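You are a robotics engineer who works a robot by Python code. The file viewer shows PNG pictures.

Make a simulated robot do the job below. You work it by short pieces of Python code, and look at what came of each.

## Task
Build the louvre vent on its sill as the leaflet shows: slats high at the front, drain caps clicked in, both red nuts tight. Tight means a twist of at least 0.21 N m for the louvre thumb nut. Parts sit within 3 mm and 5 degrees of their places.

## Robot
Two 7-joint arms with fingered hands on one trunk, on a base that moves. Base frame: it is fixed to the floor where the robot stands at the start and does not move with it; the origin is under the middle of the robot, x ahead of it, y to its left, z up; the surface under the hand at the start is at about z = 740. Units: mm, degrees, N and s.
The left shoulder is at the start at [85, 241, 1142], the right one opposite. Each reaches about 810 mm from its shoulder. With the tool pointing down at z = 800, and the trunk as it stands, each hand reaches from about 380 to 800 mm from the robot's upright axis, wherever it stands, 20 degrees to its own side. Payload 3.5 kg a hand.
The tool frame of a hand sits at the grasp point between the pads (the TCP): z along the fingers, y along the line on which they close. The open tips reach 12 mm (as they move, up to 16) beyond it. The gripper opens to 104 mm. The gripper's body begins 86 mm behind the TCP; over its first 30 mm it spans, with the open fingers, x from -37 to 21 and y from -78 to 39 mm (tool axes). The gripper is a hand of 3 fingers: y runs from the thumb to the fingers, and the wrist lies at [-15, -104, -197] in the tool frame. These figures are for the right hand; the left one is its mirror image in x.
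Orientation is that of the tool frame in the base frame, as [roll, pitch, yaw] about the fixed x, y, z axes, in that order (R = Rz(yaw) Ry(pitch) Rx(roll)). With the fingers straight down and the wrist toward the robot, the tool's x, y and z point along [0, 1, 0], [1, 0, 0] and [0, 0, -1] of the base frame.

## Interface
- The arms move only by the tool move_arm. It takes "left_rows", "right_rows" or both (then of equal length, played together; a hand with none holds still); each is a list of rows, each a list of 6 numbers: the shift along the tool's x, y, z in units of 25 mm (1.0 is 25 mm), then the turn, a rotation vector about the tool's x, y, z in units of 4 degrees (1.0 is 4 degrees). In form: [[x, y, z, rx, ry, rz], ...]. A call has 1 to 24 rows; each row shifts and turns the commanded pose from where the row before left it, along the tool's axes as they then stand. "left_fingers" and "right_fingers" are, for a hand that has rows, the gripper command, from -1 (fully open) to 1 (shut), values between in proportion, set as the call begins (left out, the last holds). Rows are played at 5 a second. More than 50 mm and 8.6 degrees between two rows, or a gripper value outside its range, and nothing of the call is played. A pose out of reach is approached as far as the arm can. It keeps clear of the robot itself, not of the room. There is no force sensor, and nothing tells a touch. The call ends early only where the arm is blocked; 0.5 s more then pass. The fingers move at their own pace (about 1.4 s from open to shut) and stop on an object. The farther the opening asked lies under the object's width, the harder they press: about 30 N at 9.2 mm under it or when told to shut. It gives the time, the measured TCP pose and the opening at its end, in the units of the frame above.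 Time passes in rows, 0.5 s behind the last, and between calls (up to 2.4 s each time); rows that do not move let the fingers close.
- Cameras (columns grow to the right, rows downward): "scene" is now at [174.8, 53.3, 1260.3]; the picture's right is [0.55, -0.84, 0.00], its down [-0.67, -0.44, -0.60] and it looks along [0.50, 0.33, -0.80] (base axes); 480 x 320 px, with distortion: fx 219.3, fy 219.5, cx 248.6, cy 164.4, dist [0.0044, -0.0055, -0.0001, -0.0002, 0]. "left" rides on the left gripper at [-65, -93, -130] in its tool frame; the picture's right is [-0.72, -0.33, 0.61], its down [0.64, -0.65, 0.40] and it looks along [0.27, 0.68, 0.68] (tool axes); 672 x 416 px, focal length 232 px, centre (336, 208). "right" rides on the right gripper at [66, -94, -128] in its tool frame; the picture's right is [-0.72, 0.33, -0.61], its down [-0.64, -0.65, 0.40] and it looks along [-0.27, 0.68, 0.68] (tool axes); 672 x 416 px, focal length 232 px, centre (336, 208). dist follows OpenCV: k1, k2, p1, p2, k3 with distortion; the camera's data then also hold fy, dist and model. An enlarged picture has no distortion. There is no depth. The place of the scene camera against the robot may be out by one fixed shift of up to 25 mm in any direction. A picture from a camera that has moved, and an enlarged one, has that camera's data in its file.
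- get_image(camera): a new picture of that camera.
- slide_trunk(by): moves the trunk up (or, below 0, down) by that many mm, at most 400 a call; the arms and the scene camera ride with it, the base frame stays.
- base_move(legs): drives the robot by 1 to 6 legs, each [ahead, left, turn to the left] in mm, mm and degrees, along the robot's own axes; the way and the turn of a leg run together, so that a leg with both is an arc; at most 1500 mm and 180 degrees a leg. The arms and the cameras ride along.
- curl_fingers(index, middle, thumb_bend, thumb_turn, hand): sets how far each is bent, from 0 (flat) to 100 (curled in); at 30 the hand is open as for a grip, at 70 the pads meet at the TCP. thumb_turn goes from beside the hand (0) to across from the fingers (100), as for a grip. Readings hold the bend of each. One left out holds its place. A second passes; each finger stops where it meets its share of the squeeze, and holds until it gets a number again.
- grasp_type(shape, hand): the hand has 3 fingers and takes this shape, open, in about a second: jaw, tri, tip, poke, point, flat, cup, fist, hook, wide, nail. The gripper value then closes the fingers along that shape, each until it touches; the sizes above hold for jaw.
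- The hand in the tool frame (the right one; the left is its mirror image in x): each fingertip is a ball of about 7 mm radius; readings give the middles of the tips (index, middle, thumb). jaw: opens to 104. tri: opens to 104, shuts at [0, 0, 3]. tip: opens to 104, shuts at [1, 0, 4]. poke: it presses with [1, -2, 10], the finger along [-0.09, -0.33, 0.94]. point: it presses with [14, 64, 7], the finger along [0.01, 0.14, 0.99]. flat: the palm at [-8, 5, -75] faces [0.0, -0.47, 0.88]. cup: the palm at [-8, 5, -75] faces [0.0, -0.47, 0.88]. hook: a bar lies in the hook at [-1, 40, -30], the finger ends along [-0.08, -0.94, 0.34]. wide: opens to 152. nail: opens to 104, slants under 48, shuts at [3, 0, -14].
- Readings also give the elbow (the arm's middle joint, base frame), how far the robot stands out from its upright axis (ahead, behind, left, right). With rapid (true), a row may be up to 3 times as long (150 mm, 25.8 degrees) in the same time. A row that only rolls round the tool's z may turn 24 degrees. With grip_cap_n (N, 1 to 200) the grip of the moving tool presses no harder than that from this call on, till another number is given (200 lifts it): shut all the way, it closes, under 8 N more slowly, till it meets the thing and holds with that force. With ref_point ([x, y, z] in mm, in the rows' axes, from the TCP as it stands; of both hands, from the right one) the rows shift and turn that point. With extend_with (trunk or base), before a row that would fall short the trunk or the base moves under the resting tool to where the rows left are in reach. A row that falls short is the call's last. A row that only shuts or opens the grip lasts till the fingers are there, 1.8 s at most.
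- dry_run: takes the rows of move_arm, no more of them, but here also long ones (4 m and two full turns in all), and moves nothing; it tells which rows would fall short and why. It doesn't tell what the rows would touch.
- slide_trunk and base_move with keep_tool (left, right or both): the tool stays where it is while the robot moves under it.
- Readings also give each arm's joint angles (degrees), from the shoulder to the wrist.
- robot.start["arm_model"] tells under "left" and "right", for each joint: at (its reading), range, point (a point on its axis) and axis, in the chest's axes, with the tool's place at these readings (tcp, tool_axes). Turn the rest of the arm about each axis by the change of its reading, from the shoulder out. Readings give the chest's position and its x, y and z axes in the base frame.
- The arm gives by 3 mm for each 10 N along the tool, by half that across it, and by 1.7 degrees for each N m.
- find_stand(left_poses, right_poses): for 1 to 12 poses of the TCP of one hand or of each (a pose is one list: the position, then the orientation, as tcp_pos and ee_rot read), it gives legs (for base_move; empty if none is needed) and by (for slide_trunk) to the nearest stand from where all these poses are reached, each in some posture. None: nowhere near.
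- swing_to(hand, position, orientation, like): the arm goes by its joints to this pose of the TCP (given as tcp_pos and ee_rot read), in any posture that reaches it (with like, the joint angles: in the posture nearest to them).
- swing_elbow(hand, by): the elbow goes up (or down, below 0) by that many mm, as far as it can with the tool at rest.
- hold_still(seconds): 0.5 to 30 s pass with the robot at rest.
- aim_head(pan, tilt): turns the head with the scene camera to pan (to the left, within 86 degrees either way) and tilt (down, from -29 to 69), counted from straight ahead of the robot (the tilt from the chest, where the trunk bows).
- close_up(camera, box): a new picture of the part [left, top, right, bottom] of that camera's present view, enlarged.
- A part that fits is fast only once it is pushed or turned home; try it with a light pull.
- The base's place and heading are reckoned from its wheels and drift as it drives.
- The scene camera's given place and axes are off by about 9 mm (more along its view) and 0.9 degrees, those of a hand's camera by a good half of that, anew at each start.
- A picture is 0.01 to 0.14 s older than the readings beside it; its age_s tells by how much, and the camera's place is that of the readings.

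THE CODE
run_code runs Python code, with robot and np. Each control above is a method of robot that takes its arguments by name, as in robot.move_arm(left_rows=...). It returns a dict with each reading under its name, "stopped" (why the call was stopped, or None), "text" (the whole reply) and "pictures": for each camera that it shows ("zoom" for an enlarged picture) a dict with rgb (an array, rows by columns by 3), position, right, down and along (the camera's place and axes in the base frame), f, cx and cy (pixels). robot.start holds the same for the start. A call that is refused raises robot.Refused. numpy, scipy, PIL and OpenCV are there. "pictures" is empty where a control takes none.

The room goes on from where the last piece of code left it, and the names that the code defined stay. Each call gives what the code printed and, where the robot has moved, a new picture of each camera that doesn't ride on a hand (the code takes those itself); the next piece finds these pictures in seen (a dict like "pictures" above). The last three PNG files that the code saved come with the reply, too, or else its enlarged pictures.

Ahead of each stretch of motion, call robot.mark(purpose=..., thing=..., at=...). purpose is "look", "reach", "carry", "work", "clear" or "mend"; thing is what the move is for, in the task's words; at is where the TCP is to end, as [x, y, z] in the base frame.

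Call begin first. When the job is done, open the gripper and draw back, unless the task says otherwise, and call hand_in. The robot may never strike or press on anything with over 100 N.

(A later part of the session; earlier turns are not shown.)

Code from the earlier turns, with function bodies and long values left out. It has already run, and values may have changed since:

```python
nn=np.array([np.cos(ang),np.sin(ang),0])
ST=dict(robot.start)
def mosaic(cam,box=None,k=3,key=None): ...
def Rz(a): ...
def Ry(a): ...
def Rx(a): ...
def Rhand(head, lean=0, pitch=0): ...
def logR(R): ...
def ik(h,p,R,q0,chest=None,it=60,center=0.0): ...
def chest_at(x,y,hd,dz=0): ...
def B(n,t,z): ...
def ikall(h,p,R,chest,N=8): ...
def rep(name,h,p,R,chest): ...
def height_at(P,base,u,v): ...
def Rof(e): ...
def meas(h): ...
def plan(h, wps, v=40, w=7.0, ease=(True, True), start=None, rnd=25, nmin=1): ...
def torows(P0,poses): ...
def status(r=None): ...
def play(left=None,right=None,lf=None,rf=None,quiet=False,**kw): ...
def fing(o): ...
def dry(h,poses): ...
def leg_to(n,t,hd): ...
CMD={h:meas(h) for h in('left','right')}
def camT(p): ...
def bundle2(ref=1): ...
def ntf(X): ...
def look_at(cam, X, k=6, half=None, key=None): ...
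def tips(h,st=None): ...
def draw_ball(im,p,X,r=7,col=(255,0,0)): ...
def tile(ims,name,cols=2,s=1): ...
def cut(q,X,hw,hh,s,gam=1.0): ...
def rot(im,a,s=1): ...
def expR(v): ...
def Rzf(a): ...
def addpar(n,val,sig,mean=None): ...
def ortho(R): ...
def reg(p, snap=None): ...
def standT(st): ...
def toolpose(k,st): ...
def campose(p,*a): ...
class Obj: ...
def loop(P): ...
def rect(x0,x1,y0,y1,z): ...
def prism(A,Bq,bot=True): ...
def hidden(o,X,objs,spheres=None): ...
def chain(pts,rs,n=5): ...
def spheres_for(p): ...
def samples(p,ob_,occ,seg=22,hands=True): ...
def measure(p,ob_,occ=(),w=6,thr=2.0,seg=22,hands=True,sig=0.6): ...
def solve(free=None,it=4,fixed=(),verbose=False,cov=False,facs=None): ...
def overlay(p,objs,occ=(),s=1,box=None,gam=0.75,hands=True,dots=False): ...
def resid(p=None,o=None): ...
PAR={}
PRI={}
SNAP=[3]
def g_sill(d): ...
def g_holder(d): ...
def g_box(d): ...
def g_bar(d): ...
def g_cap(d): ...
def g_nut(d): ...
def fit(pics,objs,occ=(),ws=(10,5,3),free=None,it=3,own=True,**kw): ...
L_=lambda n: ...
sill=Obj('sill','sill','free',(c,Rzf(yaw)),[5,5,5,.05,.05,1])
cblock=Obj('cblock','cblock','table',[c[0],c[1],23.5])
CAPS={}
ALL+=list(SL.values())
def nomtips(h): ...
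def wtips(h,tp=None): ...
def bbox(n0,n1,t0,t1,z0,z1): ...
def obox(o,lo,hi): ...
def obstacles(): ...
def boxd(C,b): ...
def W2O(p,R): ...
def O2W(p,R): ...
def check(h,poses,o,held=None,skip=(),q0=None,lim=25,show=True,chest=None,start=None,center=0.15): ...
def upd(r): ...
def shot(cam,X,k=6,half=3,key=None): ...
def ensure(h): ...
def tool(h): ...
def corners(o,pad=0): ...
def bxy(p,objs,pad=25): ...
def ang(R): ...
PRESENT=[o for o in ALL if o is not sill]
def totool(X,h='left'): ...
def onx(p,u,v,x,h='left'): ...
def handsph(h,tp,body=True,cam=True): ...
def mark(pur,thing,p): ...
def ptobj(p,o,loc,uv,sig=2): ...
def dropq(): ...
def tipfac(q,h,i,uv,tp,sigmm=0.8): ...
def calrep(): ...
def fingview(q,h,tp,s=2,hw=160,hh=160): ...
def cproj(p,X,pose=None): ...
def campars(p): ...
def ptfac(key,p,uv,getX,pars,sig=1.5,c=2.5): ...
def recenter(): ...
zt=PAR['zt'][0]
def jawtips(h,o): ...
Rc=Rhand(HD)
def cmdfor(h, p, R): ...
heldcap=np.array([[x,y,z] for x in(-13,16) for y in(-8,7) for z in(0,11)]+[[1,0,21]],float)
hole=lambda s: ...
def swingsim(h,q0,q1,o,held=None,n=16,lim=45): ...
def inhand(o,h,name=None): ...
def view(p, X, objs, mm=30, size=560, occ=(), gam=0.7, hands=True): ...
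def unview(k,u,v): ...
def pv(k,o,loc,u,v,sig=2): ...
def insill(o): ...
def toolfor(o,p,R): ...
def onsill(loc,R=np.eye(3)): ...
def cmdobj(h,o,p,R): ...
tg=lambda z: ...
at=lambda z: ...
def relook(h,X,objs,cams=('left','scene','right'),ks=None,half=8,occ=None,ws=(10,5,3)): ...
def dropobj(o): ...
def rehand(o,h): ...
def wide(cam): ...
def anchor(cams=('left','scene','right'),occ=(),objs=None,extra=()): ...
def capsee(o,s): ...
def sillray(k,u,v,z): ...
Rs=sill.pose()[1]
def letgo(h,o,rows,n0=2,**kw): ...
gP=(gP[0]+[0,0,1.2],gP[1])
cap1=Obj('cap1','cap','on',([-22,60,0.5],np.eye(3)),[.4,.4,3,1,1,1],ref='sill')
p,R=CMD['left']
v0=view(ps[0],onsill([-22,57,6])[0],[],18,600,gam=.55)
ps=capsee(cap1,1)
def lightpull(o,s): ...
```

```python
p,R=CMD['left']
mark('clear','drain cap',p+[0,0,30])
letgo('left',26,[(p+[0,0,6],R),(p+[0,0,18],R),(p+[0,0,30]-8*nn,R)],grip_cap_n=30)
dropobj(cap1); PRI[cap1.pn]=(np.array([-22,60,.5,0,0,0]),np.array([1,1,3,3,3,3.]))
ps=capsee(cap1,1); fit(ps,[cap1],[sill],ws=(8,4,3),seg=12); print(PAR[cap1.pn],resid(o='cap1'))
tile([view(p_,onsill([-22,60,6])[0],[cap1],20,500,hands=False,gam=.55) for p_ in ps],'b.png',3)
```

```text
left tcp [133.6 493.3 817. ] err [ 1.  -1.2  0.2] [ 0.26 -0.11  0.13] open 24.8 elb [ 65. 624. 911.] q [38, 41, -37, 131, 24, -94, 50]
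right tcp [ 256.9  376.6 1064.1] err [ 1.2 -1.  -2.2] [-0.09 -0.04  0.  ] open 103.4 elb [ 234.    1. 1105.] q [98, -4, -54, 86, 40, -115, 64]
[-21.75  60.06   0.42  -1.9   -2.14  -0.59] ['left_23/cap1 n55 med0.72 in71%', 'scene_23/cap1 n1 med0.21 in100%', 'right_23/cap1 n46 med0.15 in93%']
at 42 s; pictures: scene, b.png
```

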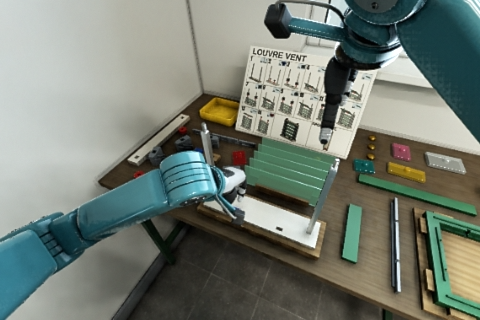

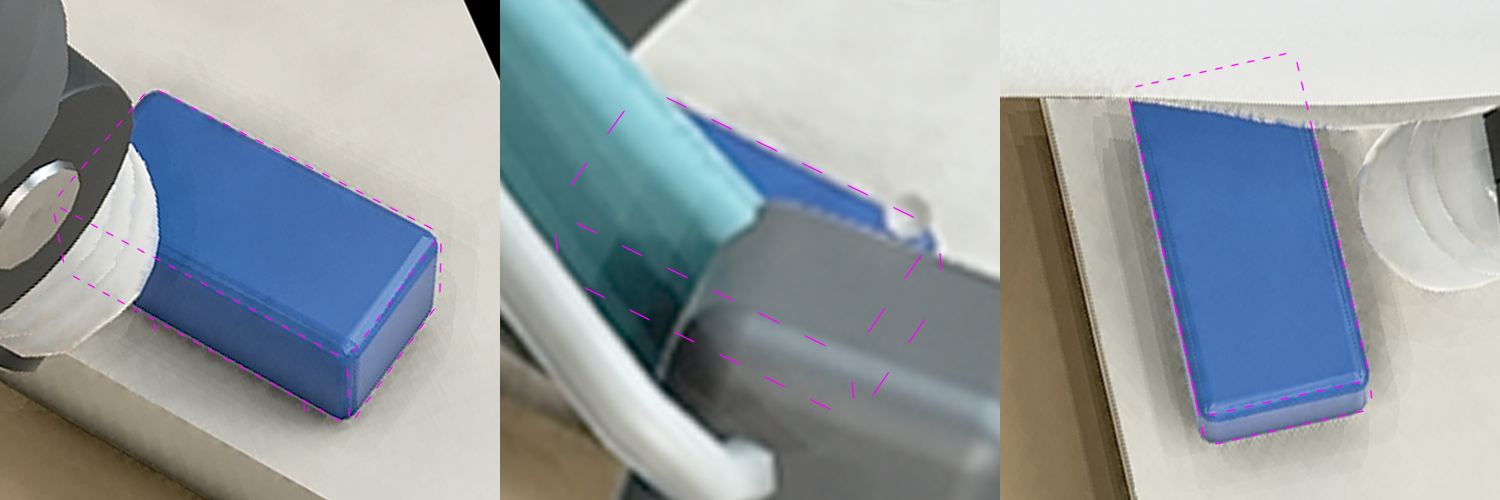

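```python
PAR[cap1.pn][:]=[-22,60,.35,0,0,0]; PRI[cap1.pn]=(PAR[cap1.pn].copy(),np.array([.1,.1,.1,.2,.2,.5])); PRI['g_cap']=(PAR['g_cap'].copy(),np.array([.5,.5,.5,1e-4,1e-4,1e-4]))
fit(ps,[cap1],[sill],ws=(6,3),seg=12,free=[cap1.pn,'g_cap']); PAR['g_cap'][3:]=[8.5,15.3,7.5]; print(PAR['g_cap']); PRI['g_cap']=(PAR['g_cap'].copy(),np.full(6,1e-4))
ALL.append(cap1); PRESENT.append(cap1)
TRK=[]
def track(h):
    o,R=W2O(*tool(h)); e=np.r_[o-CMD[h][0],np.degrees(logR(R@CMD[h][1].T))]; TRK.append((h,SNAP[0],e,np.array(ST[h+'_joint angles']),CMD[h])); print('true-cmd',e.round(2))
track('left')
cA=CAPS['capA']; c=cA.pose()[0].copy(); c[2]=zt+14; gA=c+Rc@np.array([-0.3,0,-11.2])
path=plan('left',[(B(283,425,835),Rc),(B(283,560,850),Rc),(B(400,625,850),Rc),(gA+[0,0,26],Rc)])
check('left',path+[(gA,Rc)],21); t=dry('left',path+[(gA,Rc)]); print(t)
if t.startswith('every'):
    mark('reach','drain cap',gA); play(left=path,lf=fing(21))
    pl=reg(mosaic('left',[300,130,580,400],5)); pw=wide('left')
    fit([pl,pw],[o for o in ALL if o is not cA],ALL,ws=(10,5,3),free=[pl['d']],seg=30); fit([pl],[cA],ALL,ws=(5,3),seg=12)
    track('left'); print(totool(cA.pose()[0]),totool(cblock.pose()[0]+[0,0,PAR['g_cblock'][2]]))
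    tile([view(pl,c+[0,0,12],[cA,cblock],40,600)],'b.png',1)
```

```text
[13.65 27.62  9.69  8.5  15.3   7.5 ]
true-cmd [ 0.86 -0.24 -0.71  0.21 -0.02  0.01]
left 14 rows; ikerr 0.0; margin 4 (j4 row 2); q [61, 47, -44, 64, 56, -52, 7] elb [119, 644, 981]; cblock 1(finger,13), h2_rib 1(finger,13), h2 3(finger,13), capA 3(finger,13), table 14(finger,13), postL 14(finger,2), h1_rib 22(finger,13)
every row is in reach
left fingertips at the last pose, as now bent (base frame): [[230.0, 775.0, 762.0], [223.0, 791.0, 762.0], [190.0, 765.0, 763.0]]
left tcp [209.6 772.7 790.6] err [ 0.4 -0.6 -0.6] [-0.04  0.09 -0.07] open 20.7 elb [119. 633. 966.] q [57, 43, -29, 66, 48, -62, 3]
right tcp [ 256.9  376.6 1064.1] err [ 1.2 -1.  -2.2] [-0.09 -0.04  0.  ] open 103.4 elb [ 234.    1. 1105.] q [98, -4, -54, 86, 40, -115, 64]
true-cmd [-0.31  0.07 -1.44 -0.05  0.06 -0.09]
[ 0.4  0.3 35.6] [-24.8   0.3  36.2]
at 45 s; pictures: scene, b.png
```

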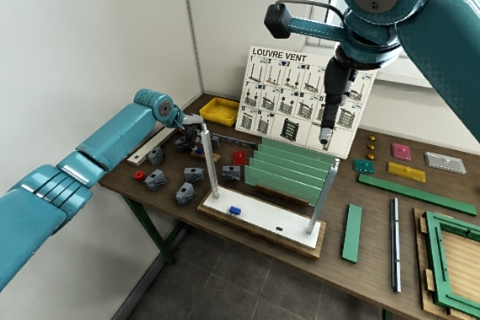

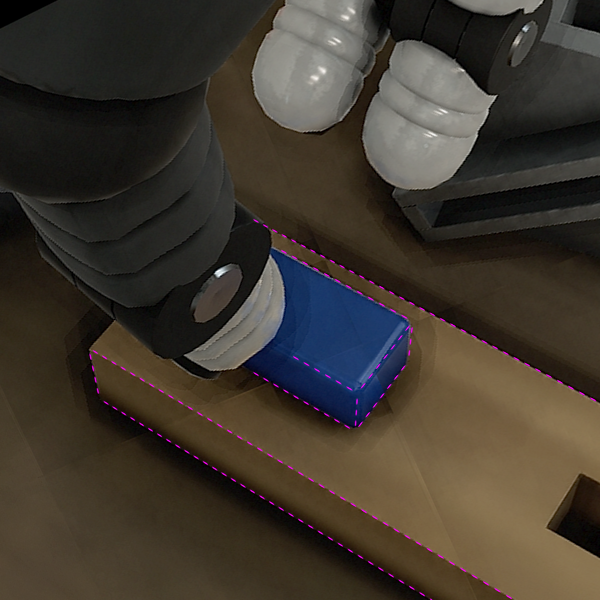

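```python
p,R=CMD['left']; g=p+R@np.array([0.1,0.3,24.9])
play(left=[(p*.7+g*.3,R),(p*.3+g*.7,R),(p*.08+g*.92,R),(g,R)],quiet=True)
play(left=[CMD['left']]*3,lf=1,grip_cap_n=16); print(ST['left_fingertips'])
PRESENT.remove(cA); ALL.remove(cA)
tgt=hole(-1)+[0,0,27]+Rc@[-1,0,0]
up=[(g+[0,0,d],R) for d in(2,6,13,23)]
path=up+plan('left',[(g+[0,0,60],R),(B(400,615,850),Rc),(B(283,560,850),Rc),(B(283,420,835),Rc),(B(318,300,815),Rc),(tgt,Rc)],start=up[-1],ease=(False,True))
check('left',path,13,heldcap,skip=('cblock',)); t=dry('left',path); print(t)
if t.startswith('every') and ST['left_opening']>9:
    mark('carry','drain cap',hole(-1)+[0,0,11]); play(left=path); print(ST['left_fingertips'])
    capH=Obj('capA_h','cap','hand',([1.2,-0.3,10.0],Rc.T@sill.pose()[1]),[2,2,2,6,6,4],ref=(ensure('left'),1))
    ps=capsee(capH,-1); track('left')
    tile([view(p_,onsill([-22,-63,17])[0],[capH,sill],22,500,hands=False,gam=.55) for p_ in ps],'b.png',3)
```

```text
left tcp [210.3 771.9 767.6] err [ 0.9 -1.6  1.3] [ 0.   -0.    0.03] open 9.0 elb [117. 628. 955.] q [56, 41, -29, 64, 48, -58, 2]
right tcp [ 256.8  376.6 1064.1] err [ 1.1 -1.  -2.2] [-0.09 -0.04  0.  ] open 103.4 elb [ 234.    1. 1105.] q [98, -4, -54, 86, 40, -115, 64]
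[[-6.2, 10.2, 3.3], [10.6, 12.5, 2.8], [-0.1, -11.8, 3.6]]
left 19 rows; ikerr 0.0; margin 4 (j4 row 13); q [64, 30, -73, 120, 23, -95, 76] elb [161, 566, 950]; h2_rib 4(finger,0), sill 6(held,18), table 6(held,0), h2 6(finger,0), board 16(held,18), postL 18(finger,13), h1_rib 22(finger,0)
every row is in reach
left fingertips at the last pose, as now bent (base frame): [[198.0, 386.0, 793.0], [194.0, 402.0, 794.0], [176.0, 382.0, 794.0]]
at 48 s; pictures: scene
```

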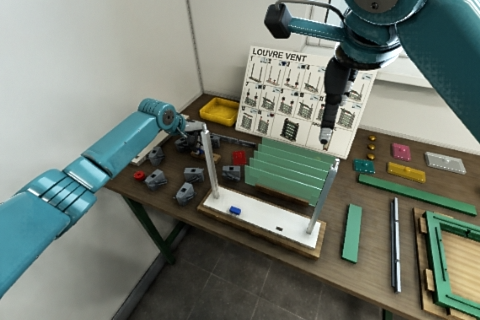

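```python
X=corners(cA)
pl=shot('left',X,6,10); pr=shot('right',X,6,5); pw=[wide('left'),wide('right')]
fit([pl,pr]+pw,ALL,[cA],ws=(10,5,3),free=[pl['d'],pr['d']],seg=30); track('left'); print(totool(cA.pose()[0]))
tile([view(p_,c+[0,0,8],[cA],20,600,hands=False,gam=.6) for p_ in(pl,pr)],'b.png',2)
```

```text
true-cmd [ 0.31 -0.22 -0.14  0.16 -0.09  0.01]
[ 0.7 -0.5 12. ]
at 48 s; pictures: b.png
```

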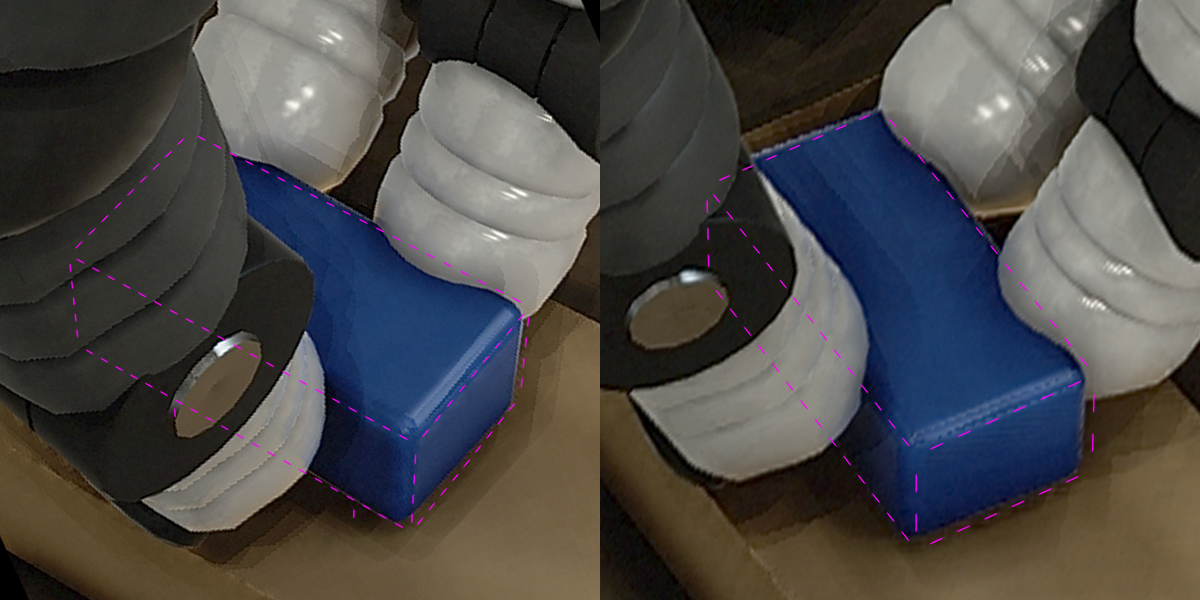

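```python
mark('carry','drain cap',hole(-1)+[0,0,11])
play(left=path[:4],quiet=True); print(ST['left_opening'],ST['left_fingertips'])
capH=Obj('capA_h','cap','hand',([0.9,-0.5,11.3],Rc.T@sill.pose()[1]),[2,2,2,8,8,4],ref=(ensure('left'),1))
X=corners(capH); pl=shot('left',X,6,10); pr=shot('right',X,6,5); pw=[wide('left'),wide('right')]
fit([pl,pr]+pw,ALL,[capH],ws=(10,5,3),free=[pl['d'],pr['d']],seg=30); track('left')
fit([pl,pr],[capH],ws=(10,5,3),seg=12); print(PAR[capH.pn])
tile([view(p_,capH.pose()[0]+[0,0,3],[capH],20,600,hands=False,gam=.6) for p_ in(pl,pr)],'b.png',2)
```

```text
7.8 [[-6.4, 9.8, 5.2], [10.6, 12.5, 2.8], [0.2, -13.4, 2.8]]
true-cmd [ 0.36  0.3  -0.02  0.16 -0.06  0.02]
[ 0.93 -1.31 11.12 -0.09  3.26 -0.88]
at 49 s; pictures: scene, b.png
```

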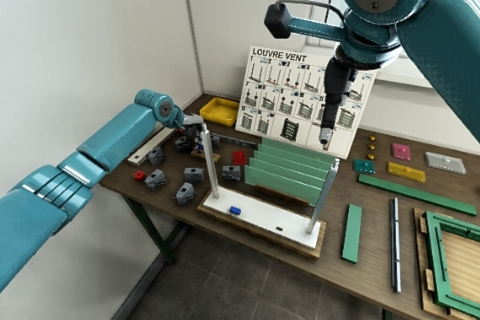

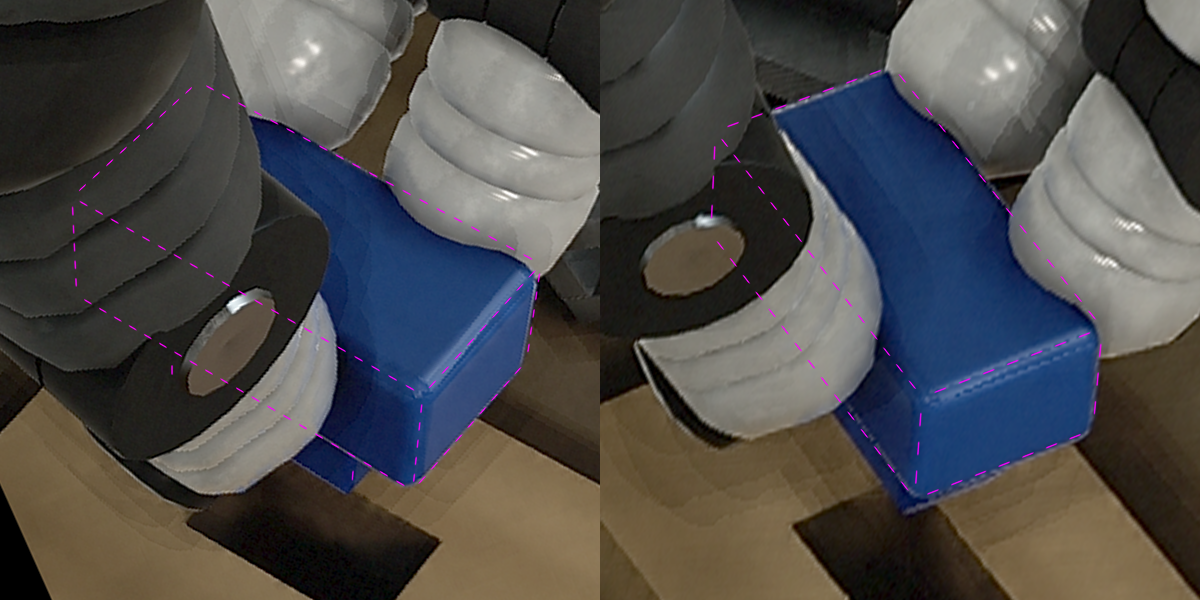

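```python
pT,RT=toolfor(capH,*onsill([-22,-60,12.5])); p,R=CMD['left']
path=plan('left',[(p+[0,0,40],R),(B(400,615,850),Rc),(B(283,560,850),Rc),(B(283,420,835),Rc),(B(318,300,820),RT),(pT+[0,0,14],RT)])+[(pT+[0,0,4],RT),(pT,RT)]
check('left',path,13,heldcap,skip=('cblock',)); t=dry('left',path); print(t)
if t.startswith('every'):
    play(left=path); print(ST['left_fingertips'])
    rehand(capH,'left'); ps=capsee(capH,-1); track('left'); print('pred',insill(capH))
    fit(ps,[capH],[sill],ws=(6,3),seg=12); print(PAR[capH.pn],insill(capH))
    tile([view(ps[0],onsill([-24,-67,4])[0],[sill],8,600,hands=False,gam=.45)]+[view(p_,onsill([-22,-63,12])[0],[capH,sill],18,600,hands=False,gam=.55) for p_ in ps],'b.png',2)
```

```text
left 18 rows; ikerr 0.0; margin 4 (j4 row 10); q [60, 29, -71, 121, 16, -96, 75] elb [150, 562, 932]; sill 3(held,17), board 13(held,17), postL 18(finger,10), h2 23(finger,0), h2_rib 24(finger,0)
every row is in reach
left fingertips at the last pose, as now bent (base frame): [[199.0, 386.0, 790.0], [194.0, 402.0, 792.0], [176.0, 382.0, 790.0]]
left tcp [187.  387.5 795.1] err [-0.4 -0.6  1.5] [ 0.1   0.11 -0.16] open 7.8 elb [104. 529. 875.] q [44, 22, -54, 121, 6, -99, 58]
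right tcp [ 256.8  376.6 1064.1] err [ 1.1 -1.  -2.2] [-0.09 -0.04  0.  ] open 103.4 elb [ 234.    1. 1105.] q [98, -4, -54, 86, 40, -115, 64]
[[-6.4, 9.8, 5.2], [10.6, 12.5, 2.8], [-0.2, -11.0, 3.5]]
true-cmd [ 0.67  0.28  0.22  0.11  0.13 -0.22]
pred (array([-21.29, -59.97,  12.73]), array([ 0.15,  0.08, -0.22]))
[ 0.55 -3.05  8.89  0.47  3.29  1.63] (array([-23.15, -60.38,  14.86]), array([0.64, 0.09, 2.3 ]))
at 53 s; pictures: scene, b.png
```

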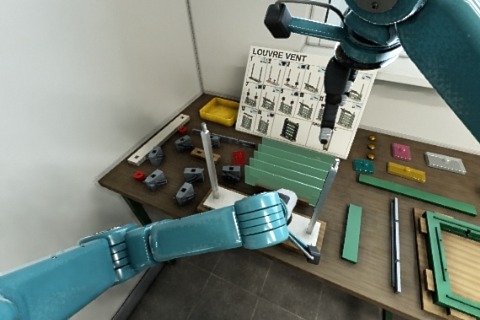

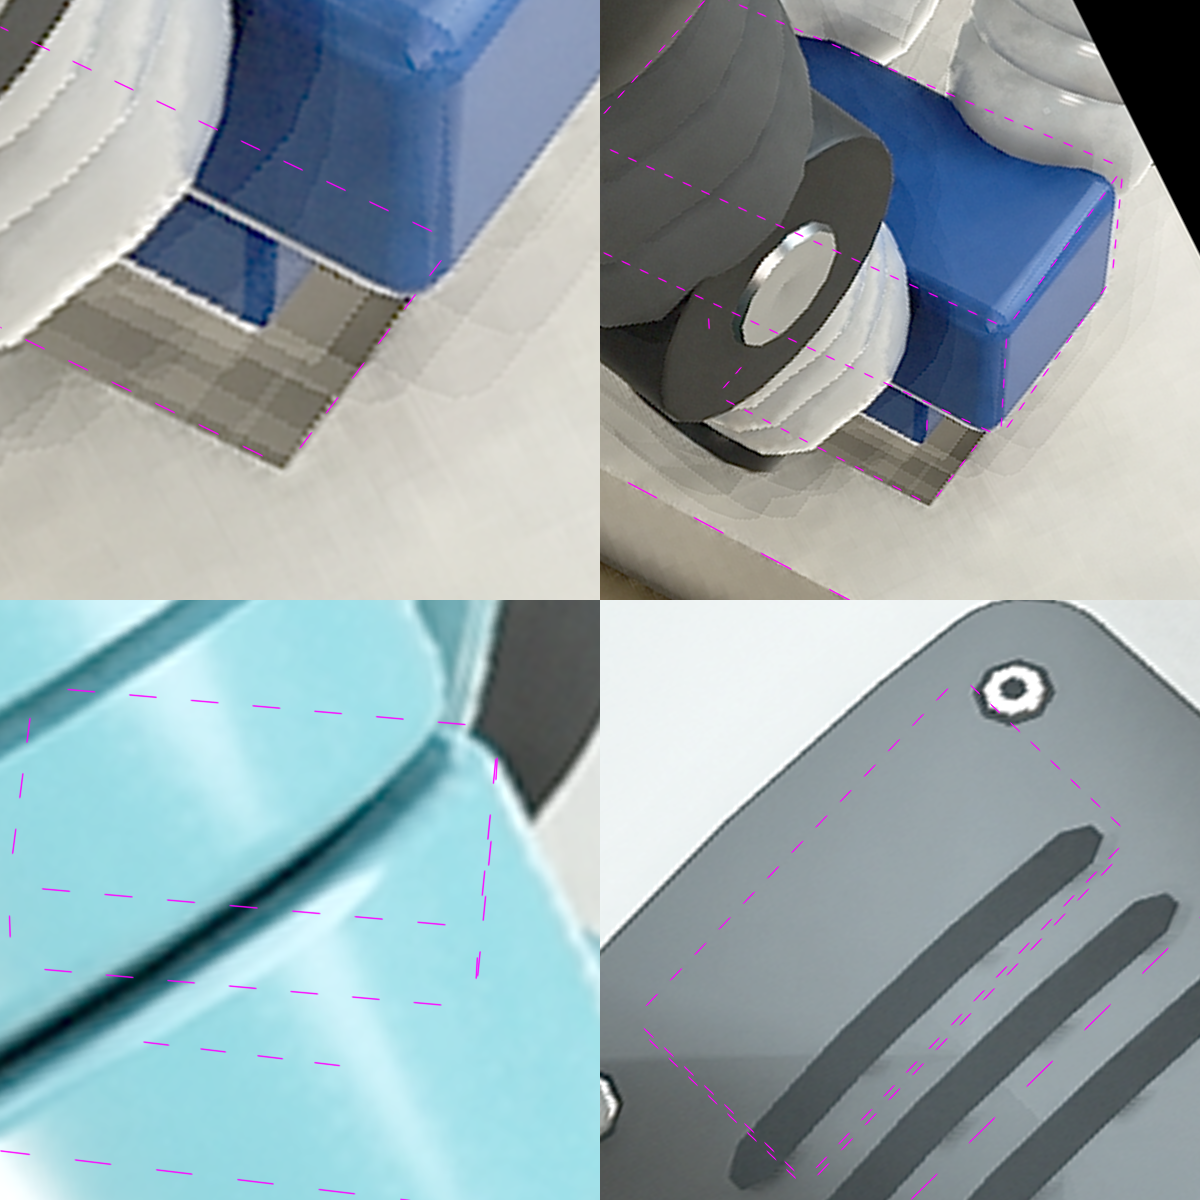

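```python
for z in(5.0,5.4,6): print(sillray(-4,257,332,z))
print(sillray(-4,284,468,0))
sc=sillray(-4,257,332,5.4); d=np.array([-26.2,-67.6,0])-[sc[0],sc[1],0]; print(d); d=Rs@d
p,R=CMD['left']
play(left=[(p+d+[0,0,-z],R) for z in(1,2.5,4,5.5,7)])
PAR[capH.pn][:]=[0.93,-1.31,11.12,0,3.3,-.5]; rehand(capH,'left'); PRI[capH.pn]=(PAR[capH.pn].copy(),np.array([.7,.7,.4,4,4,2.]))
pl=shot('left',corners(capH),6,10); anchor(('left',),[capH],extra=[pl]); track('left'); print('pred',insill(capH))
fit([pl],[capH],[sill],ws=(6,3),seg=12); print(PAR[capH.pn],insill(capH))
tile([view(pl,onsill([-24,-67,4])[0],[sill],8,500,hands=False,gam=.45),view(pl,onsill([-22,-63,9])[0],[capH],18,500,hands=False,gam=.55)],'b.png',2)
```

```text
[-26.16 -66.98   5.  ]
[-26.42 -67.14   5.4 ]
[-26.8  -67.38   6.  ]
[-26.47 -67.99   0.  ]
[ 0.22 -0.46  0.  ]
left tcp [189.1 386.9 791.4] err [ 1.3 -0.9  4.8] [ 0.04 -0.25 -0.16] open 7.9 elb [105. 528. 876.] q [44, 22, -54, 121, 5, -98, 58]
right tcp [ 255.6  377.2 1066.3] err [-0.1 -0.4 -0. ] [-0.09 -0.04  0.  ] open 103.4 elb [ 234.    1. 1105.] q [98, -4, -54, 86, 40, -115, 64]
true-cmd [ 1.58  0.08  5.28  0.06 -0.23 -0.28]
pred (array([-20.25, -61.01,  10.78]), array([ 0.04, -0.19,  0.1 ]))
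[ 0.65 -1.16 11.2  -2.36  4.89 -2.94] (array([-20.09, -61.29,  10.72]), array([-2.28,  1.34, -2.43]))
at 54 s; pictures: scene, b.png
```

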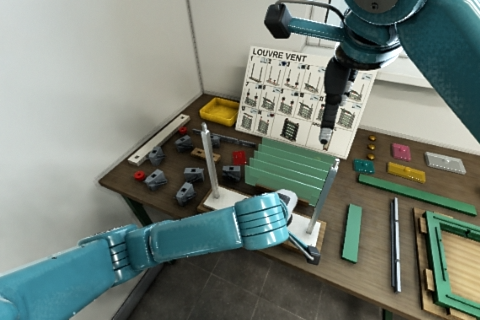

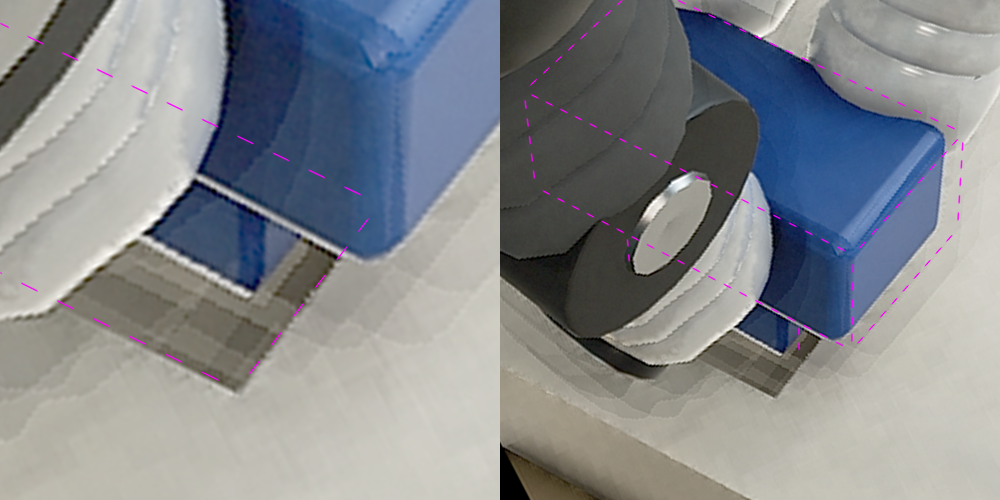

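```python
for z in(2.2,2.7,3.2,3.7): print(sillray(-2,252,296,z))
print(sillray(-2,238,392,0),insill(tool('left')))
for z in (9.7,10.2,10.7): print('head bottom near-right',sillray(-1,343,341,z+.35),'top far-right',sillray(-1,443,133,z+9.7),'top near-right',sillray(-1,345,249,z+9.7))
print(resid(o='sill')[-4:],PAR[pl['d']])
```

```text
[-24.37 -67.3    2.2 ]
[-24.7 -67.5   2.7]
[-25.03 -67.7    3.2 ]
[-25.35 -67.9    3.7 ]
[-26.49 -68.07   0.  ] (array([-19.61, -61.94,  21.96]), array([176.49,  -0.05,  90.6 ]))
head bottom near-right [-26.19 -73.35  10.05] top far-right [-13.22 -73.25  19.4 ] top near-right [-25.85 -72.99  19.4 ]
head bottom near-right [-26.53 -73.54  10.55] top far-right [-13.63 -73.46  19.9 ] top near-right [-26.21 -73.19  19.9 ]
head bottom near-right [-26.87 -73.73  11.05] top far-right [-14.05 -73.66  20.4 ] top near-right [-26.58 -73.4   20.4 ]
['scene_28/sill n21 med0.30 in81%', 'right_28/sill n14 med0.42 in57%', 'left_29/sill n150 med0.15 in98%', 'left_29/sill n10 med0.12 in100%'] [ 0.66  0.02  0.45 -0.    0.04 -0.13]
at 54 s; pictures: none, as the robot has not moved
```

```python
p,R=CMD['left']; d=Rs@np.array([-1.8,-0.4,0])
play(left=[(p+[0,0,3],R),(p+d*.5+[0,0,5.5],R),(p+d+[0,0,5],R),(p+d+[0,0,3.5],R),(p+d+[0,0,2],R),(p+d+[0,0,0.5],R)])
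def capcheck(s):
    PAR[capH.pn][:]=[1.3,-1.1,11.1,0,3.3,-.5]; rehand(capH,'left'); PRI[capH.pn]=(PAR[capH.pn].copy(),np.array([.7,.7,.4,4,4,2.]))
    pl=shot('left',corners(capH),6,10); anchor(('left',),[capH],extra=[pl]); track('left'); print('pred',insill(capH))
    tile([view(pl,onsill([-24,60*s-7,4])[0],[sill],8,500,hands=False,gam=.45),view(pl,onsill([-22,60*s-3,9])[0],[capH],18,500,hands=False,gam=.55)],'b.png',2)
capcheck(-1)
```

```text
left tcp [186.6 384.9 787.5] err [ 0.3 -1.8  0.4] [ 0.1   0.11 -0.16] open 8.4 elb [102. 528. 873.] q [43, 22, -54, 121, 5, -98, 58]
right tcp [ 256.1  375.8 1066.2] err [ 0.4 -1.8 -0.1] [-0.09 -0.04  0.  ] open 103.4 elb [ 234.    1. 1105.] q [98, -4, -54, 86, 40, -115, 64]
true-cmd [ 1.05 -0.43 -0.17  0.06  0.07 -0.29]
pred (array([-22.58, -61.27,   5.87]), array([0.16, 0.09, 0.09]))
at 56 s; pictures: scene, b.png
```

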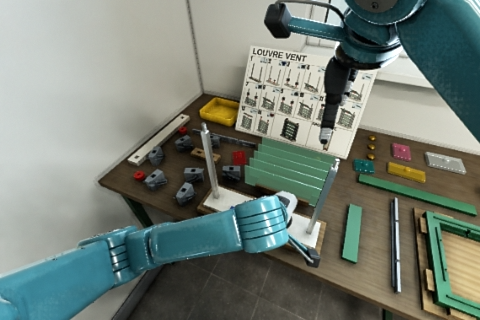

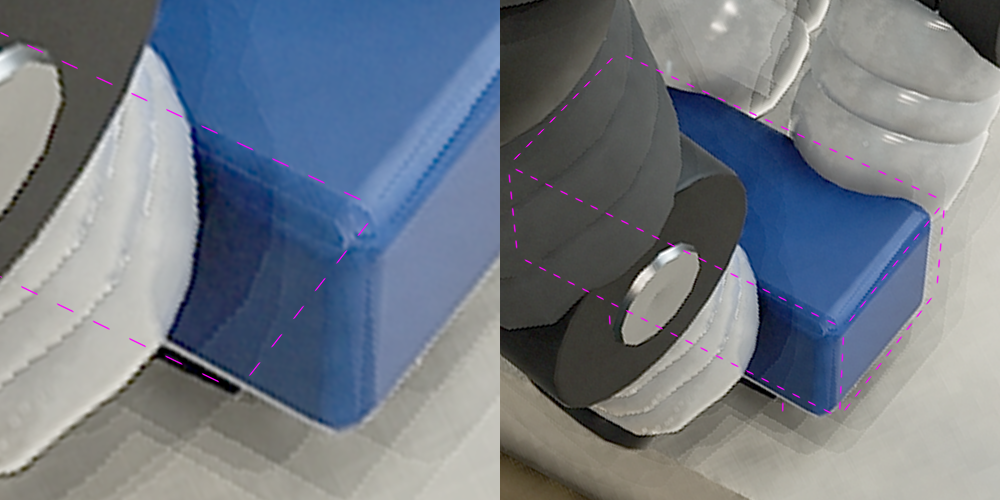

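```python
p,R=CMD['left']; d=Rs@np.array([0.3,0.5,0])
play(left=[(p+d+[0,0,-z],R) for z in(2,4,5.5)],quiet=True); print(np.array(ST['left_tcp_pos'])-CMD['left'][0])
p,R=CMD['left']
gP=(onsill([-22,-60,20.5])[0]-Rc@np.array([2.5,2.5,0])-[.7,0,0],Rc)
mark('work','drain cap',gP[0])
letgo('left',21,[(p+[0,0,6],R),(p+[0,0,14],R),(p+[0,0,18],Rc)],quiet=True,grip_cap_n=30)
play(left=[(gP[0]*.5+CMD['left'][0]*.5+[0,0,4],Rc),(gP[0]+[0,0,7],Rc),(gP[0]+[0,0,5],Rc)]+[(gP[0]+[0,0,z],Rc) for z in(2,-1,-4,-7,-10,-11.5)],lf=1); print(ST['left_fingertips'])
cap2=Obj('cap2','cap','on',([-22,-60,0.5],np.eye(3)),[.3,.3,3,1,1,1],ref='sill')
pl=shot('left',corners(cap2),6,10); anchor(('left',),[cap2],extra=[pl]); print(insill(tool('left')))
fit([pl],[cap2],[sill],ws=(8,4,3),seg=12); print(PAR[cap2.pn])
tile([view(pl,onsill([-22,-63,6])[0],[cap2],18,600,hands=False,gam=.55)],'b.png',1)
```

```text
[-0.35 -0.51  2.65]
left tcp [187.6 384.  792.6] err [ 3.2 -1.5 13.7] [-0.08 -1.34  0.24] open 0.0 elb [107. 526. 875.] q [44, 21, -52, 120, 8, -99, 56]
right tcp [ 254.8  375.5 1064.6] err [-0.9 -2.1 -1.7] [-0.09 -0.04  0.  ] open 103.4 elb [ 234.    1. 1105.] q [98, -4, -54, 86, 40, -115, 64]
[[-5.4, -0.2, 3.4], [10.1, 2.9, 2.5], [1.5, -1.1, 0.8]]
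(array([-21.53, -63.81,  22.21]), array([178.84,   0.48,  90.19]))
[-22.01 -59.91   1.85   0.57  -0.45   0.44]
at 61 s; pictures: scene, b.png
```

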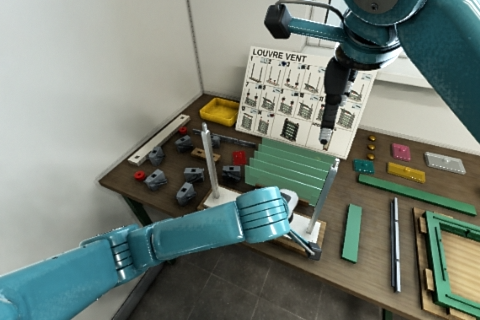

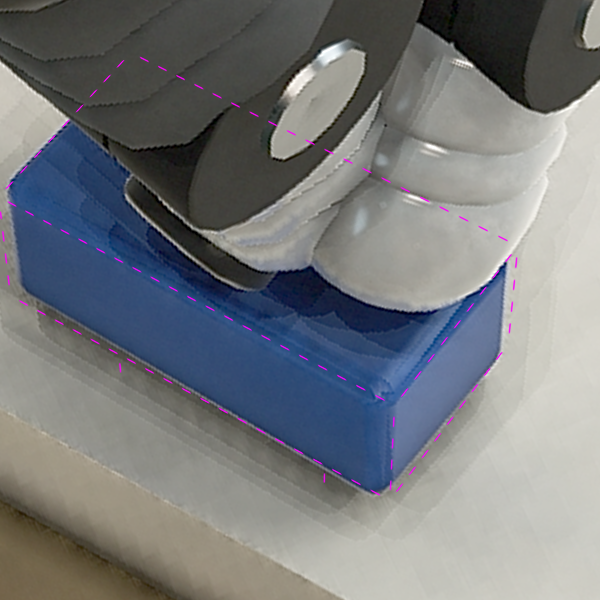

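```python
p,R=CMD['left']; v0=view(pl,onsill([-22,-63,6])[0],[],18,600,gam=.55)
play(left=[(p-[0,0,2],R),(p-[0,0,4],R)]); print(ST['left_fingertips'])
def seatcheck(o,s,v0=None):
    dropobj(o); pl=shot('left',corners(o),6,10); anchor(('left',),[o],extra=[pl]); print(insill(tool('left')))
    fit([pl],[o],[sill],ws=(8,4,3),seg=12); print(PAR[o.pn])
    v=view(pl,onsill([-22,60*s-3,6])[0],[],18,600,gam=.55); tile([v] if v0 is None else [v0,v],'b.png',1 if v0 is None else 2); return v
v0=seatcheck(cap2,-1,v0)
```

```text
left tcp [187.7 384.1 792.4] err [ 3.3 -1.4 17.5] [-0.22 -1.51  0.24] open 0.0 elb [108. 526. 880.] q [44, 21, -53, 120, 8, -99, 57]
right tcp [ 254.3  375.2 1064.8] err [-1.4 -2.4 -1.5] [-0.05 -0.13  0.  ] open 103.4 elb [ 236.    2. 1106.] q [98, -4, -54, 86, 40, -115, 64]
[[-5.4, -0.2, 3.4], [10.1, 2.9, 2.5], [1.5, -1.1, 0.8]]
(array([-21.34, -63.83,  22.13]), array([178.64,   0.67,  90.12]))
[-21.96 -59.96   2.36   1.32  -0.74  -0.14]
at 61 s; pictures: scene, b.png
```

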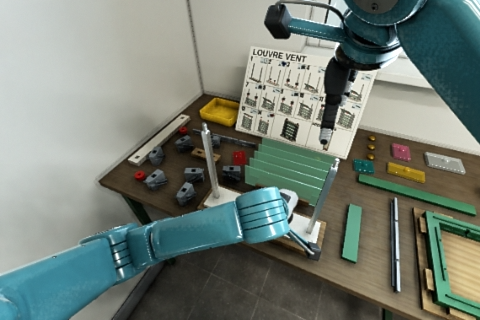

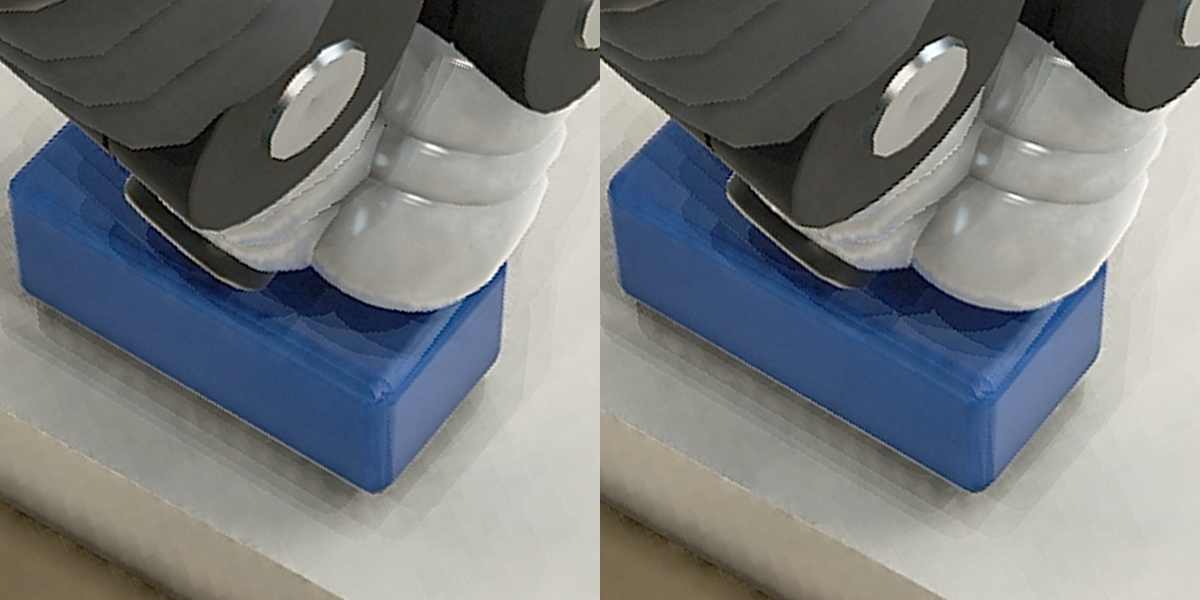

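```python
p,R=CMD['left']
play(left=[(p+Rs@np.array(x),R) for x in([-1,.5,2],[-2,1,3.5],[-3,1.5,4],[-4,2,4],[-4.5,2.2,4])]); print(ST['left_fingertips'])
v0=seatcheck(cap2,-1,v0)
```

```text
left tcp [184.9 386.  792.5] err [ 5.5  0.3 13.6] [-0.11 -1.79  0.24] open 0.0 elb [105. 530. 878.] q [44, 22, -53, 121, 8, -99, 57]
right tcp [ 255.3  375.4 1064.7] err [-0.4 -2.2 -1.6] [-0.09 -0.04  0.  ] open 103.4 elb [ 233.   -1. 1105.] q [98, -4, -54, 86, 40, -115, 64]
[[-6.7, 2.3, 2.9], [10.1, 2.9, 2.5], [2.1, -0.8, 0.6]]
(array([-23.01, -62.32,  22.54]), array([178.41,   0.76,  90.17]))
[-22.01 -59.89   2.33   1.61  -0.18  -0.43]
at 63 s; pictures: scene, b.png
```

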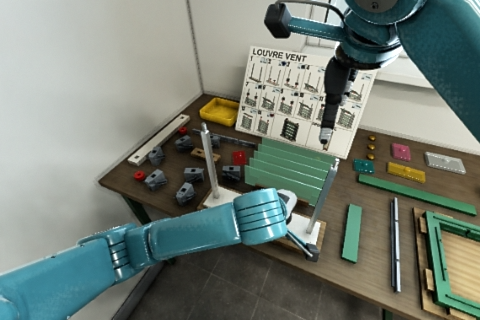

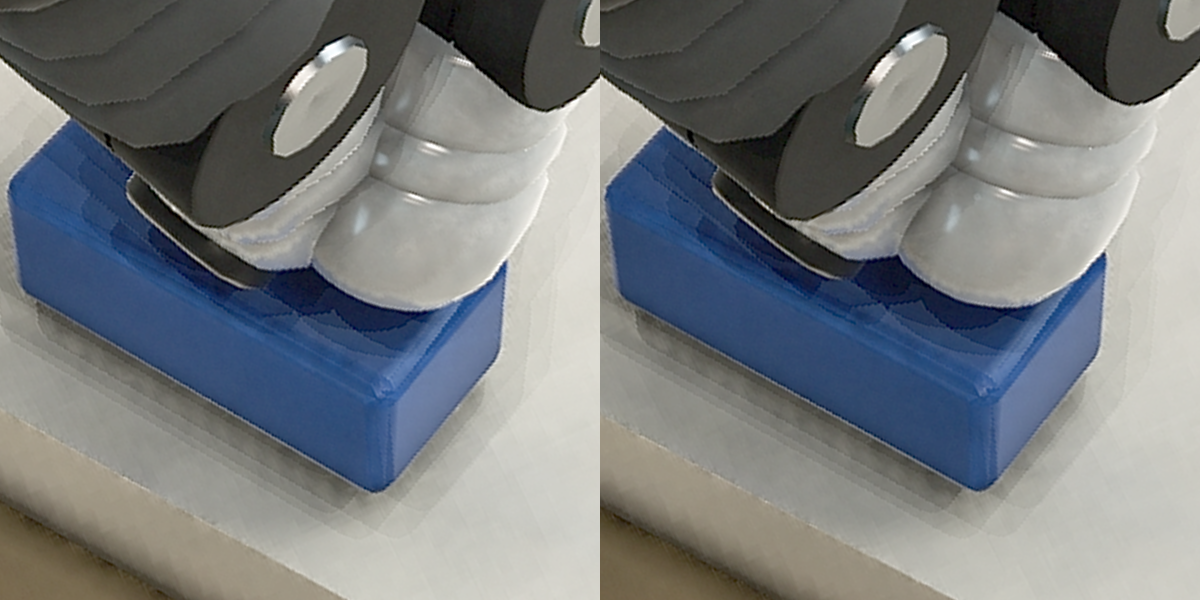

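```python
mark('mend','drain cap',onsill([-22,-60,30])[0])
p,R=CMD['left']; top=onsill([-26,-61,31])[0]
play(left=[(p+[0,0,5]+1*nn,R),(p+[0,0,11]+2*nn,R),(p*.3+top*.7+[0,0,2],R),(top,R)]); print(ST['left_fingertips'])
PRI[cap2.pn]=(np.array([-22,-60,1,0,0,0.]),np.array([.3,.3,3,3,3,2]))
v0=seatcheck(cap2,-1,v0); track('left')
pl=shot('left',corners(cap2),6,10); tile([v0,view(pl,onsill([-22,-60,6])[0],[cap2],20,600,gam=.55)],'b.png',2)
```

```text
left tcp [183.7 384.1 802. ] err [ 0.6 -2.2  1.1] [0.14 0.17 0.13] open 0.0 elb [112. 524. 881.] q [46, 21, -52, 121, 10, -102, 56]
right tcp [ 255.9  377.1 1066.3] err [ 0.2 -0.5 -0. ] [-0.09 -0.04  0.  ] open 103.4 elb [ 233.   -1. 1105.] q [98, -4, -54, 86, 40, -115, 64]
[[-6.2, -0.3, 3.0], [9.0, 4.3, 3.0], [0.6, 3.1, -0.7]]
(array([-24.74, -61.73,  31.34]), array([-179.98,   -0.05,   89.98]))
[-21.79 -59.59   1.3    1.76   1.79  -0.8 ]
true-cmd [ 1.45 -0.17  0.34  0.01  0.04 -0.02]
at 64 s; pictures: scene, b.png
```

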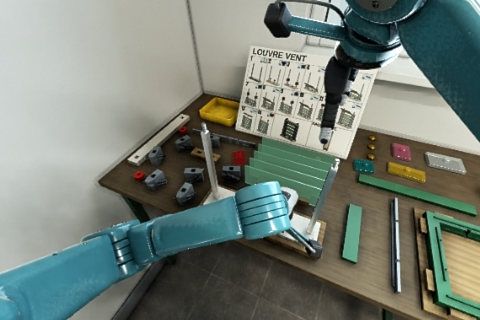

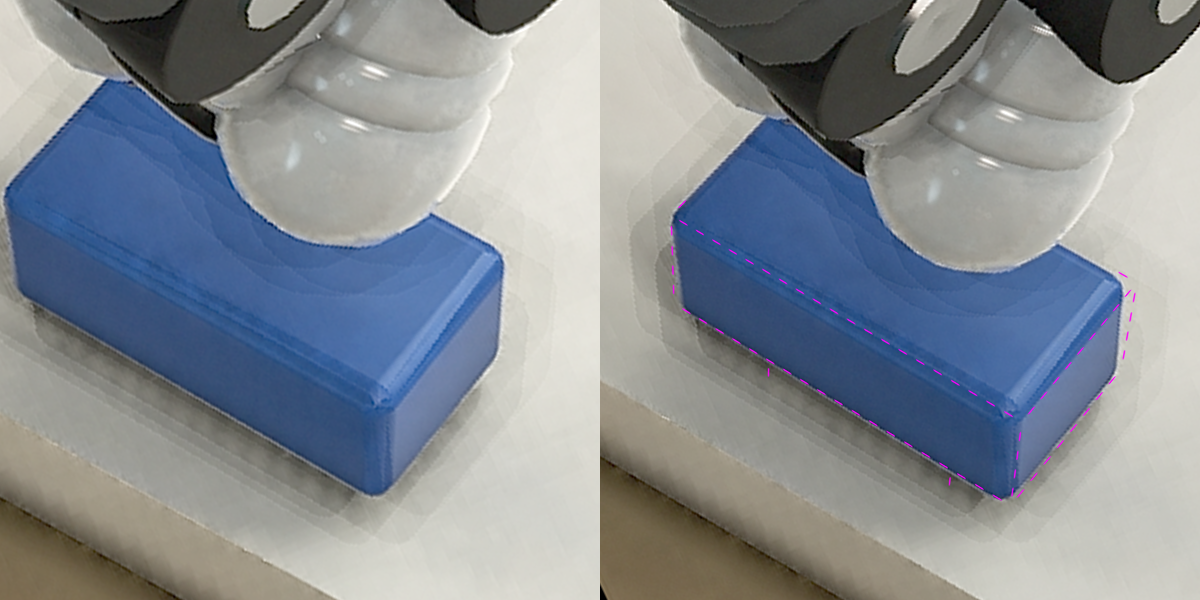

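```python
g=cmdfor('left',onsill([-22,-55.5,21.5])[0]-Rc@np.array([-6.2,0.5,0]),Rc)[0]
mark('mend','drain cap',g)
play(left=[(g+[0,0,6],Rc),(g+[0,0,2],Rc)]+[(g+[0,0,-z]-0.17*z*nn,Rc) for z in(1,4,7,10,12)]); print(ST['left_fingertips'])
v0=seatcheck(cap2,-1,v0)
```

```text
left tcp [181.7 397.7 792.6] err [ 3.3 -0.  13.6] [-0.01 -0.98  0.13] open 0.0 elb [102. 536. 879.] q [43, 23, -51, 121, 9, -98, 56]
right tcp [ 253.   376.9 1064.8] err [-2.7 -0.7 -1.5] [-0.09 -0.04  0.  ] open 103.4 elb [ 235.    4. 1103.] q [98, -4, -54, 86, 40, -115, 64]
[[-6.3, -3.3, 1.9], [8.3, 3.6, 3.9], [0.6, 3.1, -0.7]]
(array([-21.88, -49.82,  20.96]), array([179.03,   0.51,  90.12]))
[-21.55 -59.22   0.6    2.06   3.13  -0.94]
at 66 s; pictures: scene, b.png
```

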